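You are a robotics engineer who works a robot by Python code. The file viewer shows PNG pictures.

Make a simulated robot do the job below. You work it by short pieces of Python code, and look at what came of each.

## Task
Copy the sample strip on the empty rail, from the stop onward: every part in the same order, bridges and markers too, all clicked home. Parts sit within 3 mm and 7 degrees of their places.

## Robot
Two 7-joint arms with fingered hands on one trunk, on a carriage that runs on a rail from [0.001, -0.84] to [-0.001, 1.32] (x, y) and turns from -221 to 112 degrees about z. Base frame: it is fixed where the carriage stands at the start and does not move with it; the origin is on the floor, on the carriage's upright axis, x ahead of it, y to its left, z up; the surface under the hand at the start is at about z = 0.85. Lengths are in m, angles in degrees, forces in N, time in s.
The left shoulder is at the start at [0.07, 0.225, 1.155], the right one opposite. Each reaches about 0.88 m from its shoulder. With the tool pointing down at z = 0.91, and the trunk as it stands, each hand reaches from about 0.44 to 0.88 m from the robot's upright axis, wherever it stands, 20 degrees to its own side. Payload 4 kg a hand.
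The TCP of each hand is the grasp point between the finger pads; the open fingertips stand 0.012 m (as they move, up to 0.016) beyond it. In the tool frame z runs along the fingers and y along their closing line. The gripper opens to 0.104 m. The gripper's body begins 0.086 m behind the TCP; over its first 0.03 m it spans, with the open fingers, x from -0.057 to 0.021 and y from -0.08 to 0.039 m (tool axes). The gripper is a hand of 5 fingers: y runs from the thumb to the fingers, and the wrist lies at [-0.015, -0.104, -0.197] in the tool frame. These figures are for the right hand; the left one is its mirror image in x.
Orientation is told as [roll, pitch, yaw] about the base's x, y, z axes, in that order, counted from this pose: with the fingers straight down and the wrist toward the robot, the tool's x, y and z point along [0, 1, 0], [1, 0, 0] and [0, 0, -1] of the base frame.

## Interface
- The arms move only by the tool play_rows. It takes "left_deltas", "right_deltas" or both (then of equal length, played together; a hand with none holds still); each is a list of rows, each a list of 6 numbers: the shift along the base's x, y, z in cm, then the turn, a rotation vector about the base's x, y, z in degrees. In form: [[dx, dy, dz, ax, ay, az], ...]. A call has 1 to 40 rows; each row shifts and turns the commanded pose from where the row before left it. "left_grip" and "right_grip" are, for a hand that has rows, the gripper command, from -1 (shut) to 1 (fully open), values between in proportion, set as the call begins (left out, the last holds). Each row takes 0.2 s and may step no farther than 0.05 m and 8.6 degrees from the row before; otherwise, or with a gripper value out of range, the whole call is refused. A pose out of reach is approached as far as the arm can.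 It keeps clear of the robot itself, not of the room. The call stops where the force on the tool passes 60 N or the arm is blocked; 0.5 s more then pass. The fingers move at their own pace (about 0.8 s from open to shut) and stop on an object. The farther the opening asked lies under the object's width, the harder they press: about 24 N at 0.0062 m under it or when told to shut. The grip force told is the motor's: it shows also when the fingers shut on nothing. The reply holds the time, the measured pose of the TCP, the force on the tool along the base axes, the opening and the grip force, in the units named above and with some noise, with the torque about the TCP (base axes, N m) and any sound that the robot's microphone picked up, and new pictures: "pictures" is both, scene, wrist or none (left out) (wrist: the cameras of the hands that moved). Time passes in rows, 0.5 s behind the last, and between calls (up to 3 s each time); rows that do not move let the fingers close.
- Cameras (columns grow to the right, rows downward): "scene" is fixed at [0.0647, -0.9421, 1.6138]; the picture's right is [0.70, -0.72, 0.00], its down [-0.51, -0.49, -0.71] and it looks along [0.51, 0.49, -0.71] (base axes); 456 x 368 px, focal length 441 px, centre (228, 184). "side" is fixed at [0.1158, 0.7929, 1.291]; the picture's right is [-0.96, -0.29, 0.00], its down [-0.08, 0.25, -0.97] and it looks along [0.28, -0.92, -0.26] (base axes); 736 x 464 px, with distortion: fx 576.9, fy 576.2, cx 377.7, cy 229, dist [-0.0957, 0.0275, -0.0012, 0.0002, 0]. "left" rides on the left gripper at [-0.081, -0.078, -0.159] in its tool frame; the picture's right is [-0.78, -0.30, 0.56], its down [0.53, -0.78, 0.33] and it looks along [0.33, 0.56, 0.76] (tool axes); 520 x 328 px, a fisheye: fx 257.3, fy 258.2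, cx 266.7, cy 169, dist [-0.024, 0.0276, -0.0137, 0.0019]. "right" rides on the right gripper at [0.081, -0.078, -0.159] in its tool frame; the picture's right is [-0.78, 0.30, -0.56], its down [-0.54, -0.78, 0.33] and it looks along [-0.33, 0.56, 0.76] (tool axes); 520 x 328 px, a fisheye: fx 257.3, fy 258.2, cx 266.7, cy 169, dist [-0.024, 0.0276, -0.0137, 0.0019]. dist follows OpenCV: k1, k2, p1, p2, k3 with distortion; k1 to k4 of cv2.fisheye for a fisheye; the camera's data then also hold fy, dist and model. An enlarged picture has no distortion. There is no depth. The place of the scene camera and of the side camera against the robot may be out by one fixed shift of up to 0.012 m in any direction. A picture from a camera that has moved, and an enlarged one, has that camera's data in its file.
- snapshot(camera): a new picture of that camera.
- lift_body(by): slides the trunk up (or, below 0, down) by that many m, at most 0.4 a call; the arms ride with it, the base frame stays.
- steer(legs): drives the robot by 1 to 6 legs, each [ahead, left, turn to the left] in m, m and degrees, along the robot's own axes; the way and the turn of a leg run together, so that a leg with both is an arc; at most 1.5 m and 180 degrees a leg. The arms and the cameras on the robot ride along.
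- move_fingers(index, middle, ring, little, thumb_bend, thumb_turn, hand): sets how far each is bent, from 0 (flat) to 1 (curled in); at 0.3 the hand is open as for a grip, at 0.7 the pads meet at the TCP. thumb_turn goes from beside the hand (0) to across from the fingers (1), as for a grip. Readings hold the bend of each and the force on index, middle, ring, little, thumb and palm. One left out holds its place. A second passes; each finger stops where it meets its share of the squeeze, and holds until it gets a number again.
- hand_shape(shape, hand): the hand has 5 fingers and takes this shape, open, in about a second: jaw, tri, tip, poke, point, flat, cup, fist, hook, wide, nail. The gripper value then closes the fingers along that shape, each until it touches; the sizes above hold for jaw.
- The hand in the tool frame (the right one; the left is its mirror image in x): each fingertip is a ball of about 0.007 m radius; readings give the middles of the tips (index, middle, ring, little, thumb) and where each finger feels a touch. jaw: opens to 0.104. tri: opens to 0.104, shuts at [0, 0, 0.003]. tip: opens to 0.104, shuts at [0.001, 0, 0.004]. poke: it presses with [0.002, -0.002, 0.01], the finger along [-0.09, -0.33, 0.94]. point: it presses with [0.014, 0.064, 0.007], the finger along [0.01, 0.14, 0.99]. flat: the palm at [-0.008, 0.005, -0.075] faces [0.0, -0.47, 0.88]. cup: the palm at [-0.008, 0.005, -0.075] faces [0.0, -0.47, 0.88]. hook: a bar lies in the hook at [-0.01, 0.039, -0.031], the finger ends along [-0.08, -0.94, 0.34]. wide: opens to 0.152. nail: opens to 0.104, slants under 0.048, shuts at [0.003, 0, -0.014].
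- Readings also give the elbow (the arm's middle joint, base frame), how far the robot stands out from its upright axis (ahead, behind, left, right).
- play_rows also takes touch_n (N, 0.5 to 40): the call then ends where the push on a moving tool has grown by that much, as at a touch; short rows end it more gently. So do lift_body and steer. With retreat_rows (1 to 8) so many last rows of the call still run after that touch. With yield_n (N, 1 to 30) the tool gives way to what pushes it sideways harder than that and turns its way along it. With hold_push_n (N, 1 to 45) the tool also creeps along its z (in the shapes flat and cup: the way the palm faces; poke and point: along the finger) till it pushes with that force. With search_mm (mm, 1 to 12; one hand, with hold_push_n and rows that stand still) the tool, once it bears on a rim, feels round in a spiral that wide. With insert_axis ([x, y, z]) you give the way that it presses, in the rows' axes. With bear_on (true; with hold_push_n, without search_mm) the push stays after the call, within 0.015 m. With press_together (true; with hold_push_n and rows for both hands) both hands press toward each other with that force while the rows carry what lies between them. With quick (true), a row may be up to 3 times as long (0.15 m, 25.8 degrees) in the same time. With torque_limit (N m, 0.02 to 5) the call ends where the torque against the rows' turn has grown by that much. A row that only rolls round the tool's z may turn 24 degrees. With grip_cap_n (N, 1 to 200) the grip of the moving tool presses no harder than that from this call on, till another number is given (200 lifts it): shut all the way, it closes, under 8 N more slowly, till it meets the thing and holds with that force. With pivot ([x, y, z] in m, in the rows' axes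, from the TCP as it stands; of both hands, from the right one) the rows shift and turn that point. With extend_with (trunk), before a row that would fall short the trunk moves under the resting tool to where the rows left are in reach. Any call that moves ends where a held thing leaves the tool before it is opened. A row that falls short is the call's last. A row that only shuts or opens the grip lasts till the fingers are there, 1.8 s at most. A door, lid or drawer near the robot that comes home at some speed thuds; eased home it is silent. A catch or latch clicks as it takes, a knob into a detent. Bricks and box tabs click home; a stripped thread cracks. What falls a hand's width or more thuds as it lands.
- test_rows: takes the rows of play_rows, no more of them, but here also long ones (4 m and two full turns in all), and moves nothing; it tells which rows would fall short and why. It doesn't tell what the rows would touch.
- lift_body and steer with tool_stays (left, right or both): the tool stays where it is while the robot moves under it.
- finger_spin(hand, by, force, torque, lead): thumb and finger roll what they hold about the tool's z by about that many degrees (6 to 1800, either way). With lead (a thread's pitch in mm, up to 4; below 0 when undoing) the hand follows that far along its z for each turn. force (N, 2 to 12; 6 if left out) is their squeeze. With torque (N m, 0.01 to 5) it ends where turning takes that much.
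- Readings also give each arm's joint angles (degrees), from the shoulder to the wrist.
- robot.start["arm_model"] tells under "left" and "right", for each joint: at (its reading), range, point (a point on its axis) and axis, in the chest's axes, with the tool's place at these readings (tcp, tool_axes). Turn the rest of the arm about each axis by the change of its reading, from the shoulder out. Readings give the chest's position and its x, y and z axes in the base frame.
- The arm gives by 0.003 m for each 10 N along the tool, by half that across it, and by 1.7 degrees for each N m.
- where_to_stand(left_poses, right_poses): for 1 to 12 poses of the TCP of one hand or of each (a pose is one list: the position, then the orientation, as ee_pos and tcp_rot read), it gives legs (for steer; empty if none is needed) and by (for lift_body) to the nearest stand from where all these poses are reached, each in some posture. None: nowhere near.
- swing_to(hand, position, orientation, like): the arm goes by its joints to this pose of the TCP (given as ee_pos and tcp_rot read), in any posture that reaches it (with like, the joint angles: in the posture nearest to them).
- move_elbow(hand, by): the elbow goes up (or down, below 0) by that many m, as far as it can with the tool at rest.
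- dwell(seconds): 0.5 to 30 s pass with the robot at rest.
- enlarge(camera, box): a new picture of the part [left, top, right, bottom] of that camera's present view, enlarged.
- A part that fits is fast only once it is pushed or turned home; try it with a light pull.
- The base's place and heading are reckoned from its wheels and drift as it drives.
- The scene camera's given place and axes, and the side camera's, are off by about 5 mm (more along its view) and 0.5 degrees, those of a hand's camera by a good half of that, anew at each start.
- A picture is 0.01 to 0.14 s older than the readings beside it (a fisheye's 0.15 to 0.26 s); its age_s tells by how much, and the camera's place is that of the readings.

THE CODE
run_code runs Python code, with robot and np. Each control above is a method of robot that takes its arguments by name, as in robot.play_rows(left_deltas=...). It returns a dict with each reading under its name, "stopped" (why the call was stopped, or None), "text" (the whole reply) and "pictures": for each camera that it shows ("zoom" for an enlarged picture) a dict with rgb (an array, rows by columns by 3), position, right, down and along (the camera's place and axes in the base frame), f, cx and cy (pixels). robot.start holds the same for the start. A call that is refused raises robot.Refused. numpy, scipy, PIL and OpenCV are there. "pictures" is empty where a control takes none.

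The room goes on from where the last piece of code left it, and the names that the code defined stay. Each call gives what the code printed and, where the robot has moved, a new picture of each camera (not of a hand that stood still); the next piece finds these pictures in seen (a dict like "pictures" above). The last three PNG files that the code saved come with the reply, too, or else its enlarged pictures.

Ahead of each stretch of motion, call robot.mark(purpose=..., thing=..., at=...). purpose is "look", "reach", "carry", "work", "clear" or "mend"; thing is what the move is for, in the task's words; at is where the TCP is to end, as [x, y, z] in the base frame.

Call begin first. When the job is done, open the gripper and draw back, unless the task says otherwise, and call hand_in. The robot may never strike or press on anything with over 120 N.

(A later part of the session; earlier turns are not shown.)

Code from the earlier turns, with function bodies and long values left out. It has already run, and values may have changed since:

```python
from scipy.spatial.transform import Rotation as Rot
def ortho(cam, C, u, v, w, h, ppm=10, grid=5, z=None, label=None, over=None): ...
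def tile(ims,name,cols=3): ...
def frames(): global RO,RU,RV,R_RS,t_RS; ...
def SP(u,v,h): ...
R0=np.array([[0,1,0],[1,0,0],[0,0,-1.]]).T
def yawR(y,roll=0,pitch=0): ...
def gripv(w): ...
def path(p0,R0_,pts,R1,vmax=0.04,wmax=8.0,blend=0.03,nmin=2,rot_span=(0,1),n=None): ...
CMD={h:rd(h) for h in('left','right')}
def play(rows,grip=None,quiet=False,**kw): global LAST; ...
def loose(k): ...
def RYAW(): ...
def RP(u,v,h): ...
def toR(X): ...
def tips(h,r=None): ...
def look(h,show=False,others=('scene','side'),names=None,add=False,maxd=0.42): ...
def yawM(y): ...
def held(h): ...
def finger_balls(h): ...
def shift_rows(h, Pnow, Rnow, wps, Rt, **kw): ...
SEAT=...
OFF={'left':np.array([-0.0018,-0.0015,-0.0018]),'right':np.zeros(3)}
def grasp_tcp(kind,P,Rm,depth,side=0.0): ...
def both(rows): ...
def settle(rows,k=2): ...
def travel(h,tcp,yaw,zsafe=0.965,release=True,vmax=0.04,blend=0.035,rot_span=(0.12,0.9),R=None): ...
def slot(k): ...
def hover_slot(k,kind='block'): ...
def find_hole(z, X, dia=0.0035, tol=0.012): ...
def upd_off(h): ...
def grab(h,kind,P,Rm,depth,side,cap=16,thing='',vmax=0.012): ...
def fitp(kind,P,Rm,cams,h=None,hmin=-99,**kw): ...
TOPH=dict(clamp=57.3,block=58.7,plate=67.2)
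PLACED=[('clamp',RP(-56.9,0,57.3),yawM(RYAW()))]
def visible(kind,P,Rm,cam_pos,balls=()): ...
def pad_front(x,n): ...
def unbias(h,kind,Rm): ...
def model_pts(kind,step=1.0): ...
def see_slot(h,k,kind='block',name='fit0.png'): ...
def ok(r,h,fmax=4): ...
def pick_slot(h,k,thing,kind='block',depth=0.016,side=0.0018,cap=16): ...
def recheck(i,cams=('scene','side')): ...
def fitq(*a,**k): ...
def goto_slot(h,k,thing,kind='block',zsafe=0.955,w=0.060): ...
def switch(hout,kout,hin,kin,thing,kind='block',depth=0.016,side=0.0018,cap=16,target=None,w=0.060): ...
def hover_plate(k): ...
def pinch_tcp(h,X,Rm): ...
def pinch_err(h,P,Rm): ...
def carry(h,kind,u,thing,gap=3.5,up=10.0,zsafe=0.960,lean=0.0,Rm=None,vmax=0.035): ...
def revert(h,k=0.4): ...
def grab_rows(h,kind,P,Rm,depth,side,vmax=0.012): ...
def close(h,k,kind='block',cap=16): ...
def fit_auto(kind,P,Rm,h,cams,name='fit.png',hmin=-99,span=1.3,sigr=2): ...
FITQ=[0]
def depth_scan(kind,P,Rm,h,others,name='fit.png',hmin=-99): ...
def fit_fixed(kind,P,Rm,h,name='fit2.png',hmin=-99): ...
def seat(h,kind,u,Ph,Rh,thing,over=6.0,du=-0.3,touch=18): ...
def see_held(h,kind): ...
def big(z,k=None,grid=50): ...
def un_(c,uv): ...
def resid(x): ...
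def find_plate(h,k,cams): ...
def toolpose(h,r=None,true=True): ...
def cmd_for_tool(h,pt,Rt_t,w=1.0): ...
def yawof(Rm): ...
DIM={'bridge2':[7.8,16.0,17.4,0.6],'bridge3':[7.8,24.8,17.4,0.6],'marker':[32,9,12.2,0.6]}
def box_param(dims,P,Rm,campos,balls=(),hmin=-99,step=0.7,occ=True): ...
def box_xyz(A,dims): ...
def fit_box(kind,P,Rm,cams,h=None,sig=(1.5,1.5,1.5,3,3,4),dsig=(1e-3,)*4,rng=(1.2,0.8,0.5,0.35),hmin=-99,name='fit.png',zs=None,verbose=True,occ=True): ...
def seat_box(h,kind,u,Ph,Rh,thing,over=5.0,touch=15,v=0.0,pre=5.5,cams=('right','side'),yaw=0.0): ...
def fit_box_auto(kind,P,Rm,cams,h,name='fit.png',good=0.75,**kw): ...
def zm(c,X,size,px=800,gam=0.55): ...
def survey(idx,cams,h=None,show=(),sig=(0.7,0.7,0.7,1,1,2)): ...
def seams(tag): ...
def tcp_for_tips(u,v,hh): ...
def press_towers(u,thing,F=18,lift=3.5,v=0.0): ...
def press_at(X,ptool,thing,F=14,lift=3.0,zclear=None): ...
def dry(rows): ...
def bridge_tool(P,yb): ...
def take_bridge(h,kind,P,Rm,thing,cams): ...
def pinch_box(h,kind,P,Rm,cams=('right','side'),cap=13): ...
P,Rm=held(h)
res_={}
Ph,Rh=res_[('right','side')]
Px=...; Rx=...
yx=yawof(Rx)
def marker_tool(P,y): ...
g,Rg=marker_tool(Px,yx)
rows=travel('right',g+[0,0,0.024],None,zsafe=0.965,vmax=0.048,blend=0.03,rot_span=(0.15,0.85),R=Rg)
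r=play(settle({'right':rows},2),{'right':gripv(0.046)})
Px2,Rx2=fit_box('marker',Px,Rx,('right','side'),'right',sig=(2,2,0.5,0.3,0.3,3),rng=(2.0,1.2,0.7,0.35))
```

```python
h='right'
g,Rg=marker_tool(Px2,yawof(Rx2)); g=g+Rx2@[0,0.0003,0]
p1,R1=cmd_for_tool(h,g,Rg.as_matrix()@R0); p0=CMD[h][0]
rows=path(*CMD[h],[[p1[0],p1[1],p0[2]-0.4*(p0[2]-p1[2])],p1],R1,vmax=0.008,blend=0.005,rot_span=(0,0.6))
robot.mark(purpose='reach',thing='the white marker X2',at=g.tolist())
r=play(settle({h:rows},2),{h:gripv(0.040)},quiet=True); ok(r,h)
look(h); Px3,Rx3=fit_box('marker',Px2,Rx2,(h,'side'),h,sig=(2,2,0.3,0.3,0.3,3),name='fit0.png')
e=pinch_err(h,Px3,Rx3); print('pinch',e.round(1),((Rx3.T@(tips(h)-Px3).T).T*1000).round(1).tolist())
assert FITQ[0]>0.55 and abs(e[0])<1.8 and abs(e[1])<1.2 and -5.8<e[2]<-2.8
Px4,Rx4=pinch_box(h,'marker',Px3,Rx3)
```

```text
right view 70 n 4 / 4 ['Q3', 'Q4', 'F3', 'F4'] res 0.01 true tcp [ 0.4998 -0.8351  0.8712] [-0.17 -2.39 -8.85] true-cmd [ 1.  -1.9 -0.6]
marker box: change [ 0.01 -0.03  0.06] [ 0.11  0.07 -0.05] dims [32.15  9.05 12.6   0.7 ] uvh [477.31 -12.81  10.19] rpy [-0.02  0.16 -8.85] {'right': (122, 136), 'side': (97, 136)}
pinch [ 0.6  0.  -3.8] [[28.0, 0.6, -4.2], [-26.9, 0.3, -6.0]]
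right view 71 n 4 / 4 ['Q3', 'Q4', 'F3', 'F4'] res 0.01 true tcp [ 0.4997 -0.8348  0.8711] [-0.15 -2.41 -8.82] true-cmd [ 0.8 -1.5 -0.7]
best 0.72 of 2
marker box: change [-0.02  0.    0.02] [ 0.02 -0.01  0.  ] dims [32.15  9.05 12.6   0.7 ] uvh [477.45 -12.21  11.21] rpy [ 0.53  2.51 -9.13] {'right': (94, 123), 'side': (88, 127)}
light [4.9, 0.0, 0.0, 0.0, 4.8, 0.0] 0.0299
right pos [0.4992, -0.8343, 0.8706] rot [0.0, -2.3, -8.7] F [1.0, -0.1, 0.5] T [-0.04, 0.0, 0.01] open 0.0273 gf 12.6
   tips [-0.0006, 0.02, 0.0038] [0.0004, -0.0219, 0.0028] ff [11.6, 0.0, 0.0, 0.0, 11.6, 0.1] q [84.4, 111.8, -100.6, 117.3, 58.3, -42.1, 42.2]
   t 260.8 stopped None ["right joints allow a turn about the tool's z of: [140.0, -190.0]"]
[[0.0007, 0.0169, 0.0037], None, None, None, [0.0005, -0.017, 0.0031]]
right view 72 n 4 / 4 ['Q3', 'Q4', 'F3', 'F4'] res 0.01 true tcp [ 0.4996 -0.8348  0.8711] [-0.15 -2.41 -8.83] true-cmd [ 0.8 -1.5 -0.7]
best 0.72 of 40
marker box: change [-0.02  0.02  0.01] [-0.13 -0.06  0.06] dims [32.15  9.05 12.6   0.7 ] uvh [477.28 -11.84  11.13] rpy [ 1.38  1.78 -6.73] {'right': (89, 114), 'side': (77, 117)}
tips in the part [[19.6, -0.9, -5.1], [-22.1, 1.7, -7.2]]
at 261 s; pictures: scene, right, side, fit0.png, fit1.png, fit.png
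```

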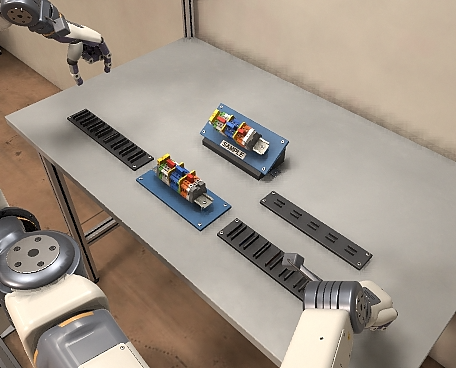

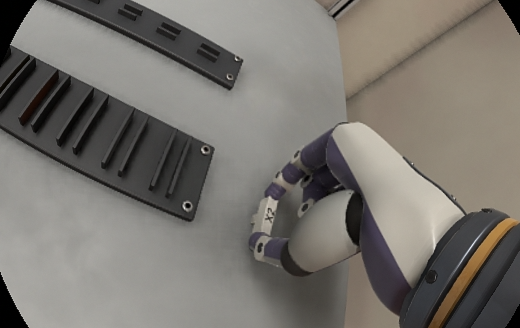

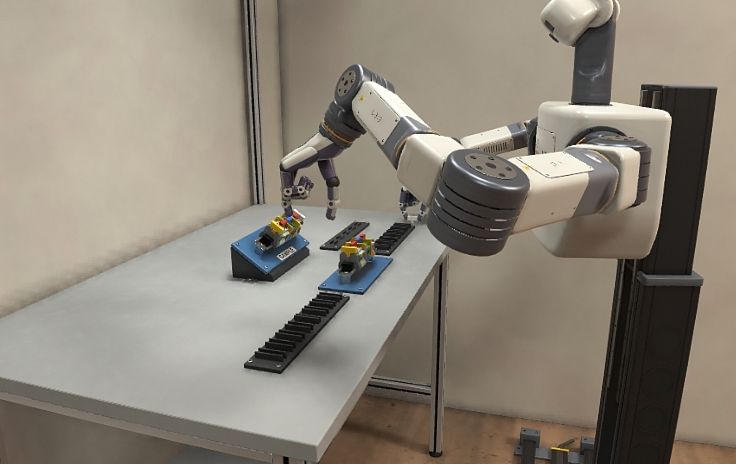

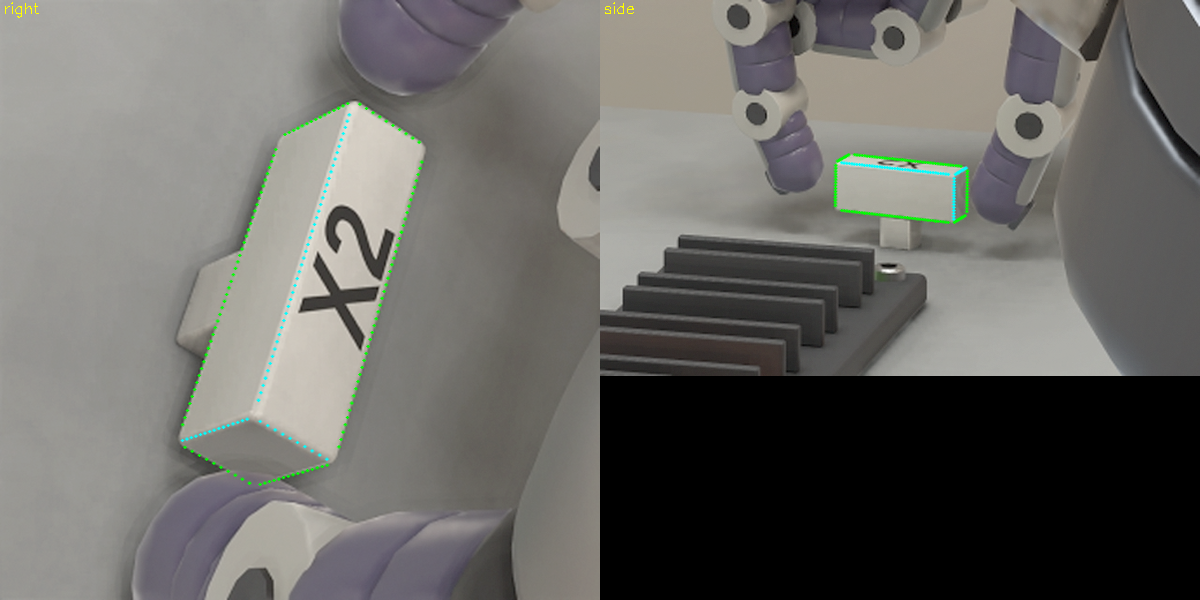

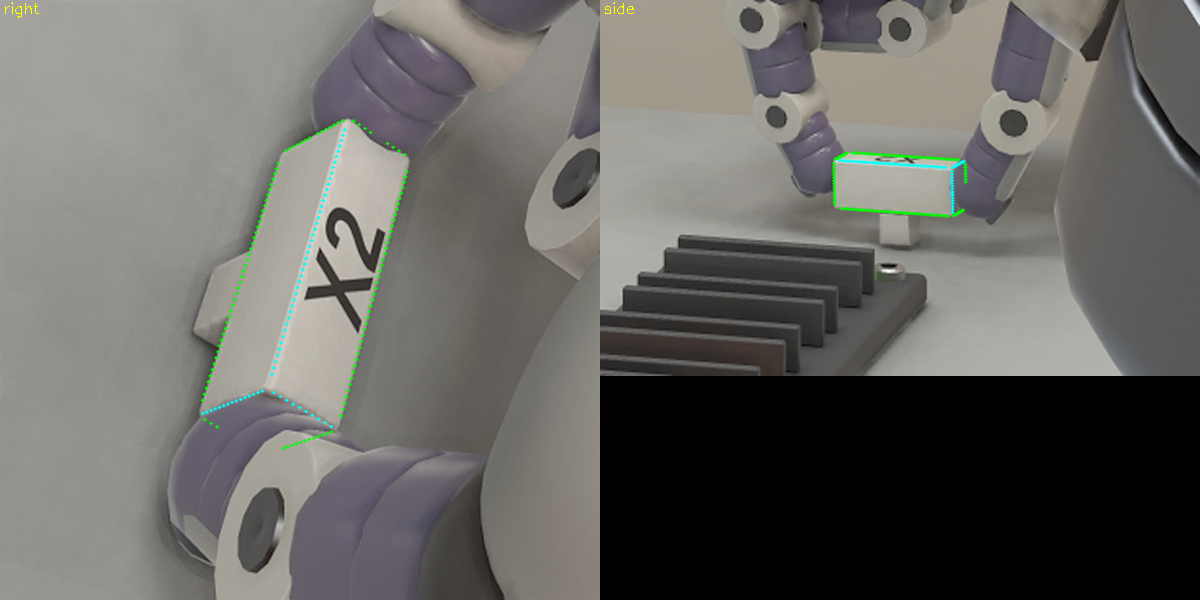

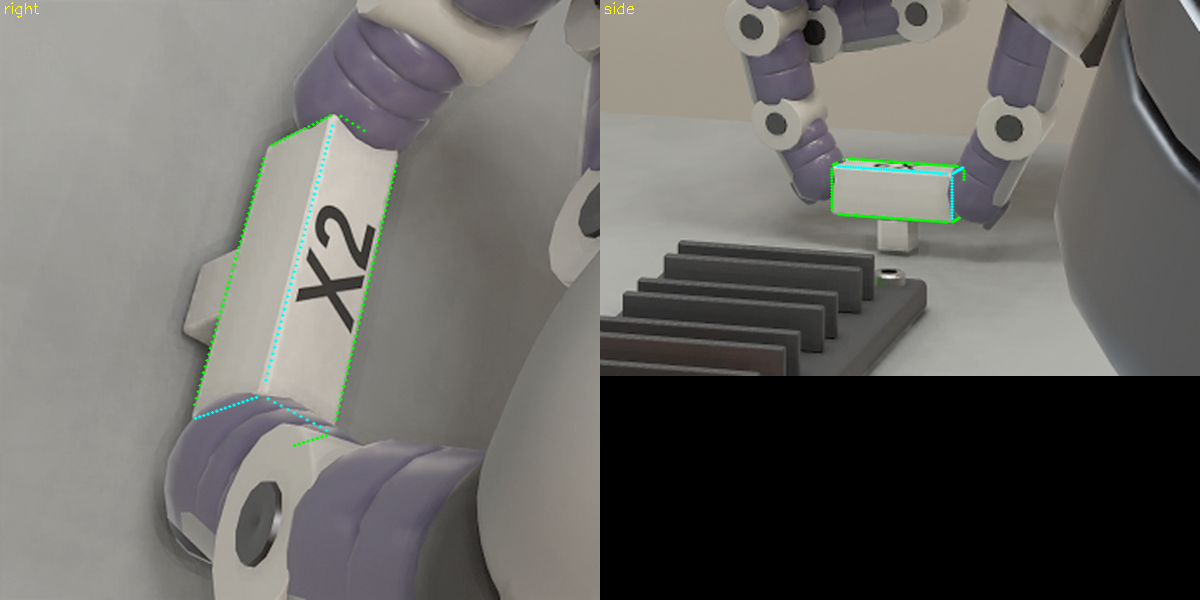

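```python
r=carry('right','marker',56.87,'the white marker X2',gap=0.0,up=12.0,zsafe=0.962,vmax=0.045); ok(r,'right')
look('right'); P,Rm=held('right'); print('expected',toR(P).round(2))
Ph,Rh=fit_box_auto('marker',P,Rm,('right','side'),'right',good=0.75)
```

```text
right pos [0.5102, -0.4168, 0.942] rot [-1.0, -3.8, -1.9] F [0.7, 1.6, -0.1] T [-0.02, 0.01, -0.02] open 0.0267 gf 13.0
   tips [-0.0008, 0.0193, 0.004] [0.0004, -0.0219, 0.0028] ff [11.5, 0.0, 0.0, 0.0, 11.5, 0.0] q [85.2, 46.2, -88.7, 130.9, 45.6, -97.4, 96.4]
   t 264.7 stopped None ["right joints allow a turn about the tool's z of: [70.0, -260.0]"]
right view 73 n 10 / 10 ['RA', 'RB', 'RD', 'Q1', 'L1', 'L2', 'S1', 'S3', 'S4', 'S6'] res 0.03 true tcp [ 0.5087 -0.4175  0.941 ] [-0.87 -3.9  -2.08] true-cmd [-0.7 -2.3 -1.6]
expected [57.67 -1.5  81.48]
best 0.69 of 40
marker box: change [ 0.04  0.   -0.03] [-0.16  0.15 -0.1 ] dims [32.15  9.05 12.6   0.7 ] uvh [58.11 -1.2  81.29] rpy [-1.23 -0.32 -1.99] {'right': (78, 108), 'side': (61, 101)}
at 265 s; pictures: scene, right, side, fit.png
```

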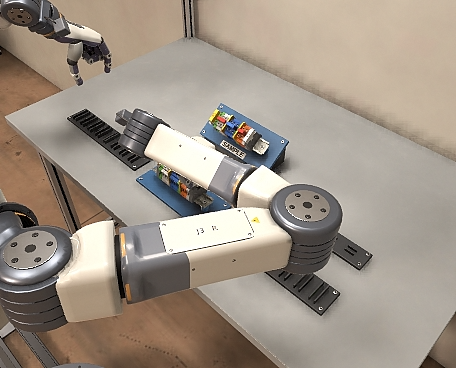

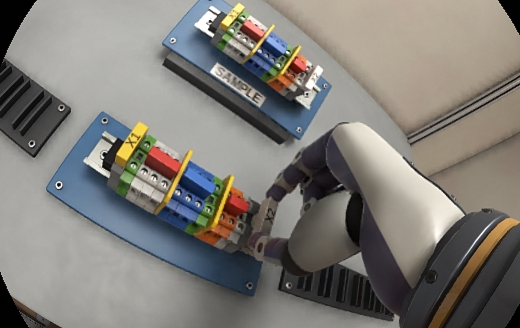

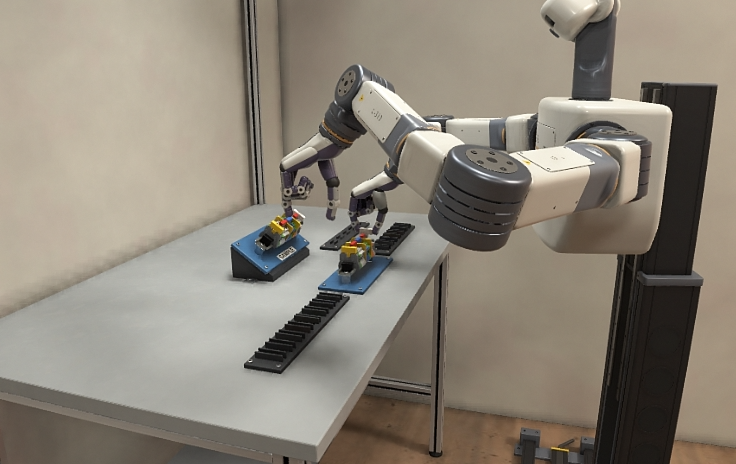

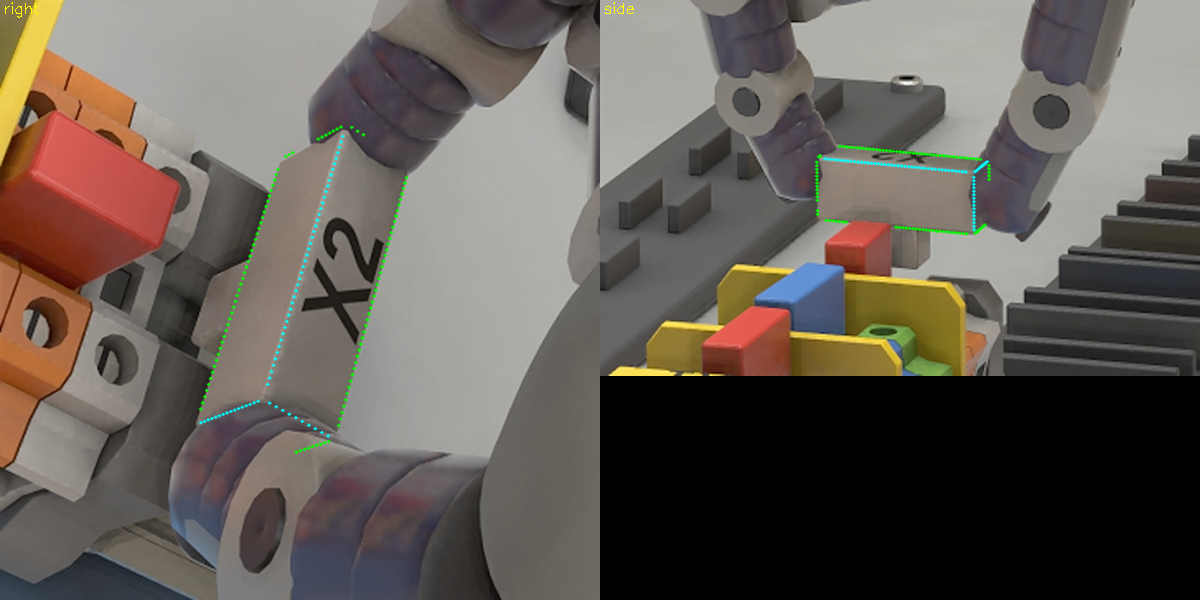

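```python
TOPH['marker']=70.5
snap,out=seat_box('right','marker',57.1,Ph,Rh,'the white marker X2',pre=9.3,over=5.0)
```

```text
right pos [0.5104, -0.4159, 0.9293] rot [0.1, -4.1, -0.2] F [-0.4, 0.0, 7.6] T [-0.03, 0.05, 0.0] open 0.0267 gf 13.2
   tips [-0.0004, 0.0208, 0.004] [0.0004, -0.0219, 0.0028] ff [12.2, 0.0, 0.0, 0.0, 12.7, 0.0] q [83.4, 47.4, -89.4, 130.9, 43.0, -94.1, 95.3]
   t 266.7 stopped None ["right joints allow a turn about the tool's z of: [80.0, -250.0]", 'heard: snap']
[[-0.0002, 0.0151, 0.0035], None, None, None, [-0.0001, -0.0157, 0.0032]]
right view 74 n 11 / 11 ['RA', 'RB', 'RC', 'RD', 'Q1', 'L1', 'L2', 'S1', 'S3', 'S4', 'S6'] res 0.06 true tcp [ 0.5101 -0.4164  0.9296] [ 0.15 -4.02 -0.28] true-cmd [-0.4 -2.1  2.6]
marker box: change [-0.05  0.3   0.03] [-1.04  0.24 -0.38] dims [32.15  9.05 12.6   0.7 ] uvh [56.8  -0.05 70.53] rpy [-1.04  0.24 -0.38] {'right': (49, 109), 'side': (38, 77)}
SNAP True
at 267 s; pictures: scene, right, side, fit_seat.png
```

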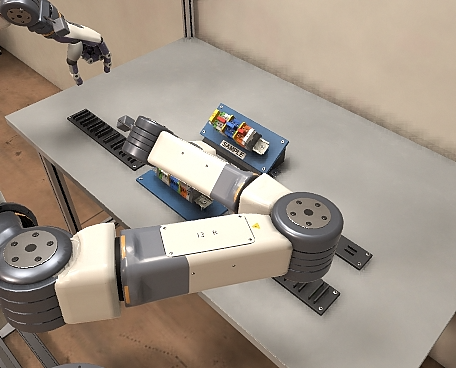

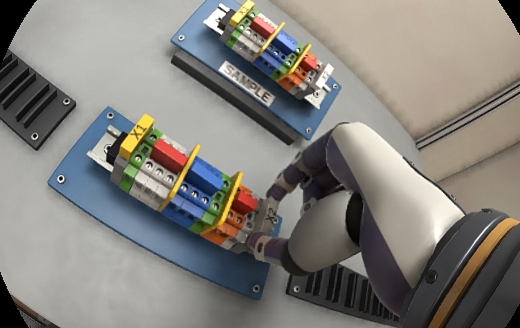

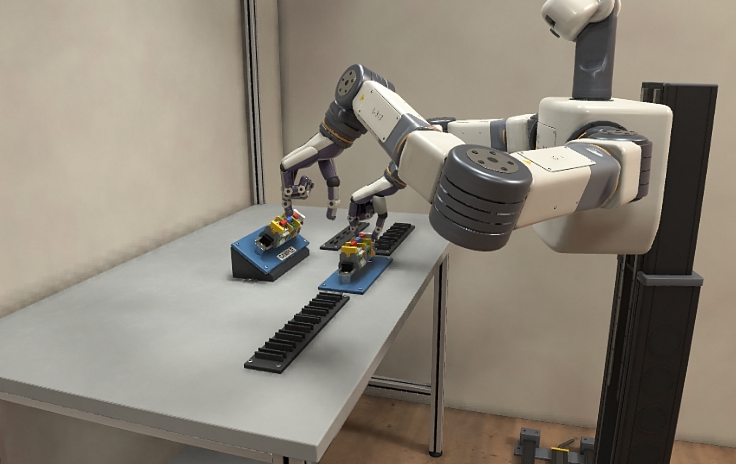

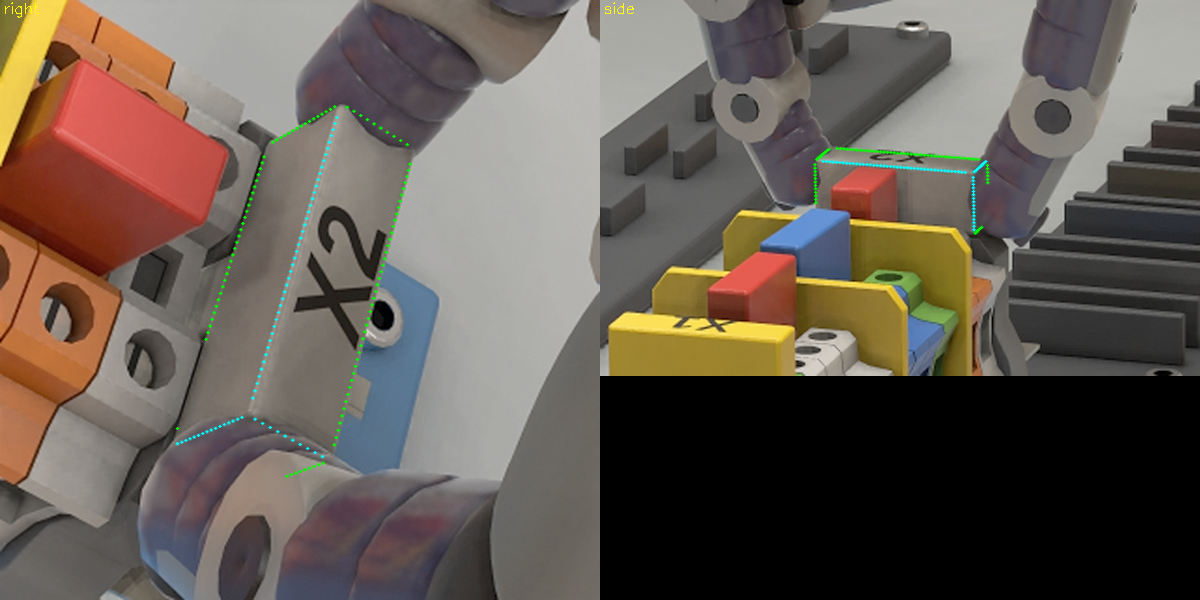

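```python
h='right'; p0,Ra=CMD[h]; end=np.array([0.53,-0.60,1.06])
rows=np.r_[[[0,0,0.3,0,0,0]],path(p0+[0,0,0.003],Ra,[[p0[0],p0[1]-0.005,1.0],end],yawR(0),vmax=0.035,blend=0.04,rot_span=(0.2,0.9))]
assert dry(rows)
robot.mark(purpose='clear',thing='the finished strip',at=end.tolist())
r=play(settle({h:rows},2),{h:gripv(0.062)}); ok(r,h)
look('right'); look('left',others=())
Rs=R_RS
ims=[]
for c in ('scene','left','right'):
    for nm,C,u_,v_ in (('sample',SP(0,0,62),Rs@RU,Rs@RV),('copy',RP(0,0,62),RU,RV)):
        try: ims.append(ortho(c,C,u_,v_,160,75,5.5,grid=0,label=f'{nm} {c}'))
        except Exception as e: ims.append(np.zeros((412,880,3),np.uint8))
tile(ims,'final.png',2)
```

```text
every row is in reach
right fingertips at the last pose, as now bent (base frame): [[0.55, -0.602, 1.055], [0.528, -0.61, 1.118], [0.525, -0.627, 1.125], [0.525, -0.639, 1.131], [0.508, -0.602, 1.056]]
right pos [0.5293, -0.6014, 1.0598] rot [0.0, 0.2, 0.4] F [0.0, 0.8, 0.7] T [0.02, -0.02, -0.04] open 0.0633 gf 0.1
   tips [0.0, 0.0373, 0.0036] [-0.0003, -0.0387, 0.0025] ff [0.0, 0.1, 0.0, 0.0, 0.1, 0.1] q [93.7, 80.2, -72.7, 127.9, 71.4, -87.4, 58.6]
   t 269.6 stopped None ["right joints allow a turn about the tool's z of: [120.0, -210.0]"]
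right view 75 n 10 / 10 ['RC', 'RD', 'RS2', 'Q1', 'Q2', 'F1', 'F2', 'S3', 'S4', 'S6'] res 0.03 true tcp [ 0.5298 -0.6029  1.059 ] [-0.01  0.13  0.15] true-cmd [-0.2 -2.9 -1. ]
left view 57 n 5 / 5 ['RA', 'RB', 'RS1', 'L1', 'L2'] res 0.04 true tcp [ 0.4998 -0.0808  1.0594] [ 0.08 -0.05  0.08] true-cmd [-0.2 -0.8 -0.6]
at 270 s; pictures: scene, right, side, final.png
```

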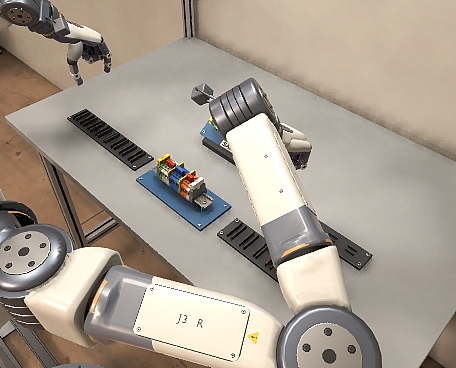

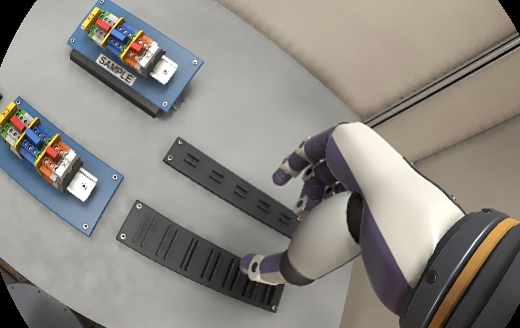

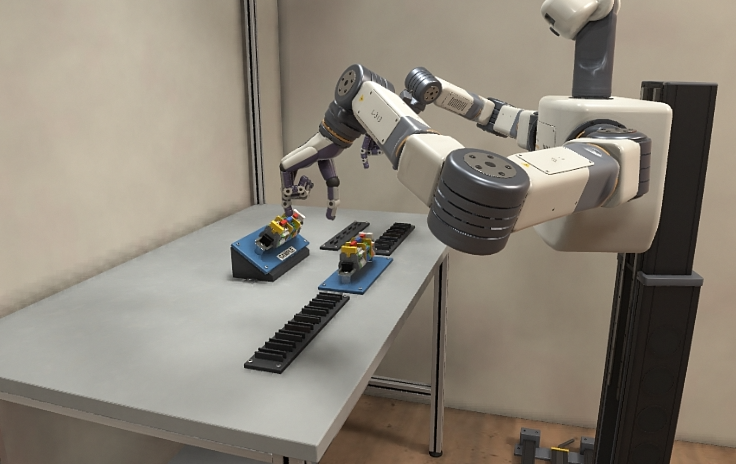

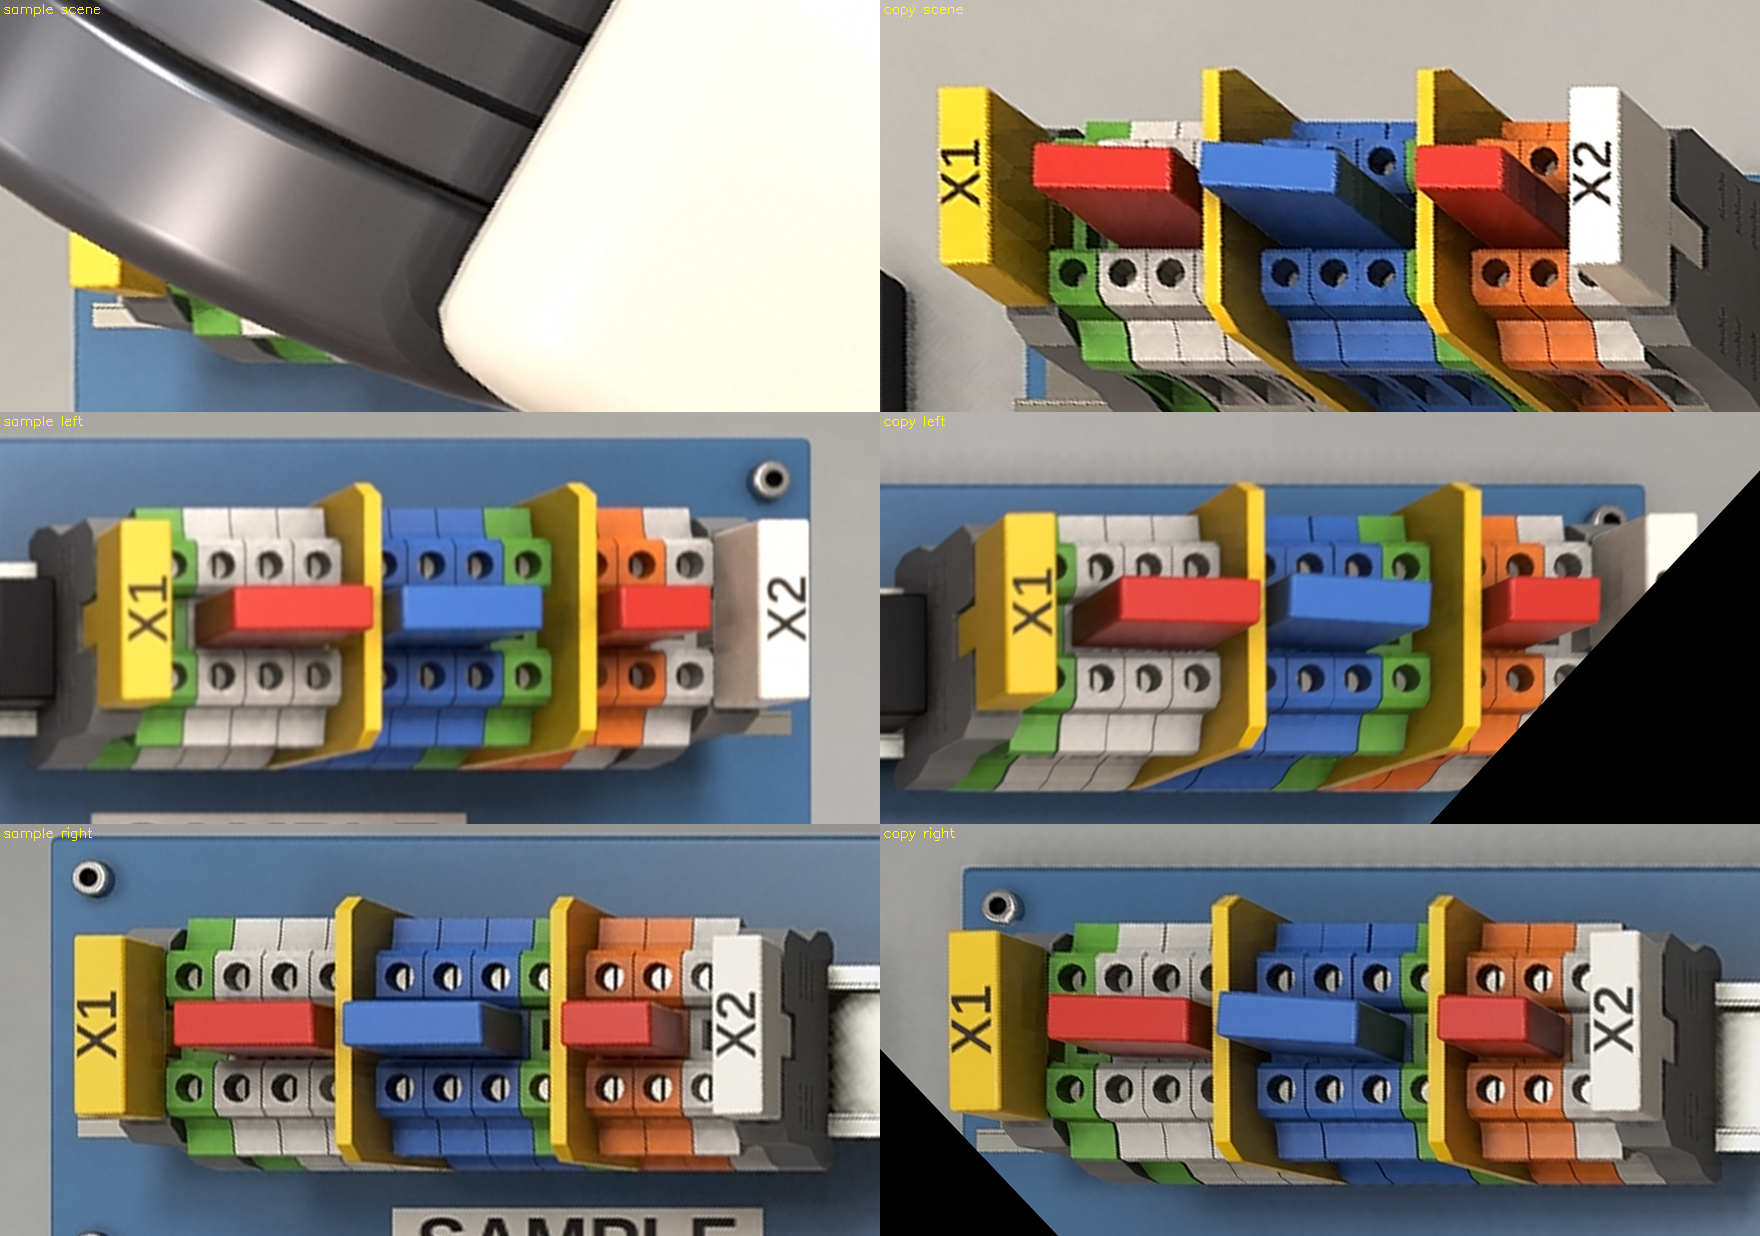

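```python
nom={('bridge2',1):(34.1,72.9),('bridge3',0):(-0.1,72.9),('bridge3',-1):(-29.95,72.9),('marker',-2):(-56.9,70.5),('marker',2):(56.8,70.5)}
rep=[]
for i,(k,P,Rm) in enumerate(PLACED):
    if k=='stop': continue
    u0=toR(P)[0]
    if k in DIM:
        un,hn=min(((a,b) for (kk,_),(a,b) in nom.items() if kk==k),key=lambda t:abs(t[0]-u0))
        o=fit_box(k,P,Rm,('scene','right','side'),None,name=None,verbose=False,sig=(1,1,1,1.5,1.5,3)); q=FITQ[0]
    else:
        un=min((s[1] for s in SEAT if s[0]==k),key=lambda a:abs(a-u0)); hn=TOPH[k]
        o,q,N,txt=fitq(k,P,Rm,('scene','right','side'),None,sig=(0.7,0.7,0.7,1,1,2),rng=(0.7,0.45,0.3),name=None)
    d=toR(o[0])-[un,0,hn]; ang=np.degrees(Rot.from_matrix(yawM(-RYAW())@o[1]).magnitude())
    rep.append((un,k,d.round(2).tolist(),round(float(np.linalg.norm(d)),2),round(float(ang),1),round(q,2)))
for x in sorted(rep,key=lambda t:t[0]): print(x)
print(len(rep),'parts; worst',max(x[3] for x in rep),'mm',max(x[4] for x in rep),'deg')
```

```text
(-56.9, 'clamp', [0.13, 0.0, 0.05], 0.14, 0.5, 0.97)
(-56.9, 'marker', [-0.09, -0.02, 0.21], 0.23, 1.1, 0.86)
(-47.6, 'block', [0.16, 0.0, 0.29], 0.33, 1.0, 0.93)
(-38.8, 'block', [0.11, 0.04, 0.23], 0.26, 0.4, 0.89)
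(-30.0, 'block', [0.1, 0.07, 0.16], 0.2, 0.3, 0.83)
(-29.95, 'bridge3', [0.03, -0.08, 0.08], 0.12, 2.0, 0.98)
(-21.15, 'block', [0.21, 0.16, 0.08], 0.28, 0.8, 0.86)
(-15.05, 'plate', [0.06, 0.03, 0.23], 0.24, 0.5, 0.98)
(-8.9, 'block', [0.12, 0.03, 0.26], 0.29, 0.5, 0.89)
(-0.1, 'block', [0.18, 0.05, 0.18], 0.26, 0.9, 0.85)
(-0.1, 'bridge3', [0.22, -0.05, 0.07], 0.24, 4.1, 0.87)
(8.7, 'block', [0.14, 0.03, 0.13], 0.2, 0.3, 0.86)
(17.5, 'block', [0.31, 0.1, 0.1], 0.34, 0.8, 0.93)
(23.6, 'plate', [0.21, -0.06, 0.26], 0.34, 0.2, 0.99)
(29.7, 'block', [0.19, 0.04, 0.26], 0.32, 0.5, 0.93)
(34.1, 'bridge2', [0.2, -0.02, 0.03], 0.21, 1.2, 0.94)
(38.5, 'block', [0.3, 0.07, 0.14], 0.34, 0.5, 0.94)
(47.3, 'block', [0.25, 0.11, 0.07], 0.28, 0.2, 0.89)
(56.8, 'clamp', [-0.04, 0.09, -0.15], 0.18, 0.2, 0.95)
(56.8, 'marker', [0.15, -0.04, 0.22], 0.27, 0.3, 0.83)
20 parts; worst 0.34 mm 4.1 deg
at 270 s; pictures: 2942_zoom.png, 2943_zoom.png, 2944_zoom.png
```

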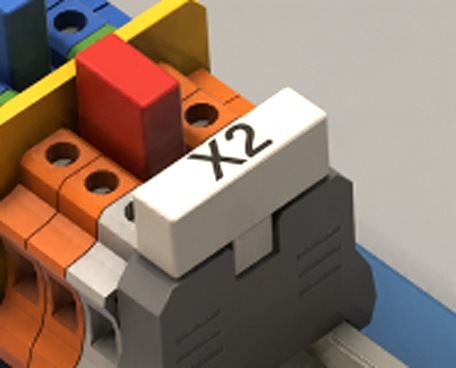

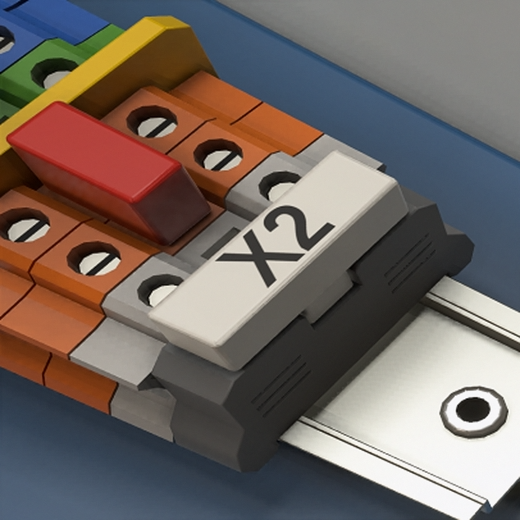

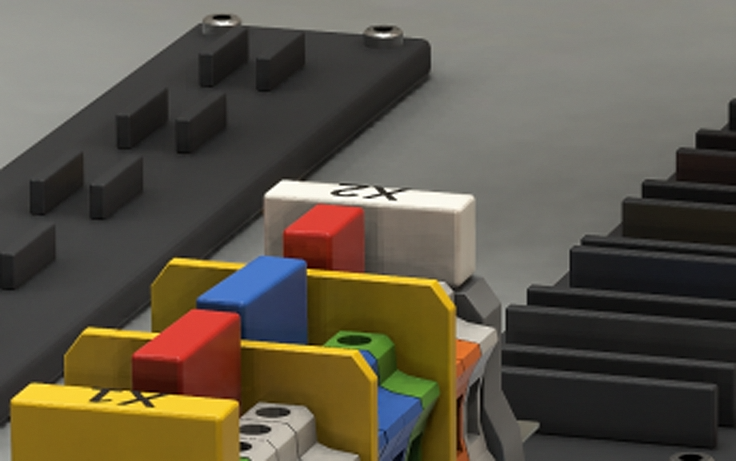

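Request:
hand_in()

```text
Handed in.
```

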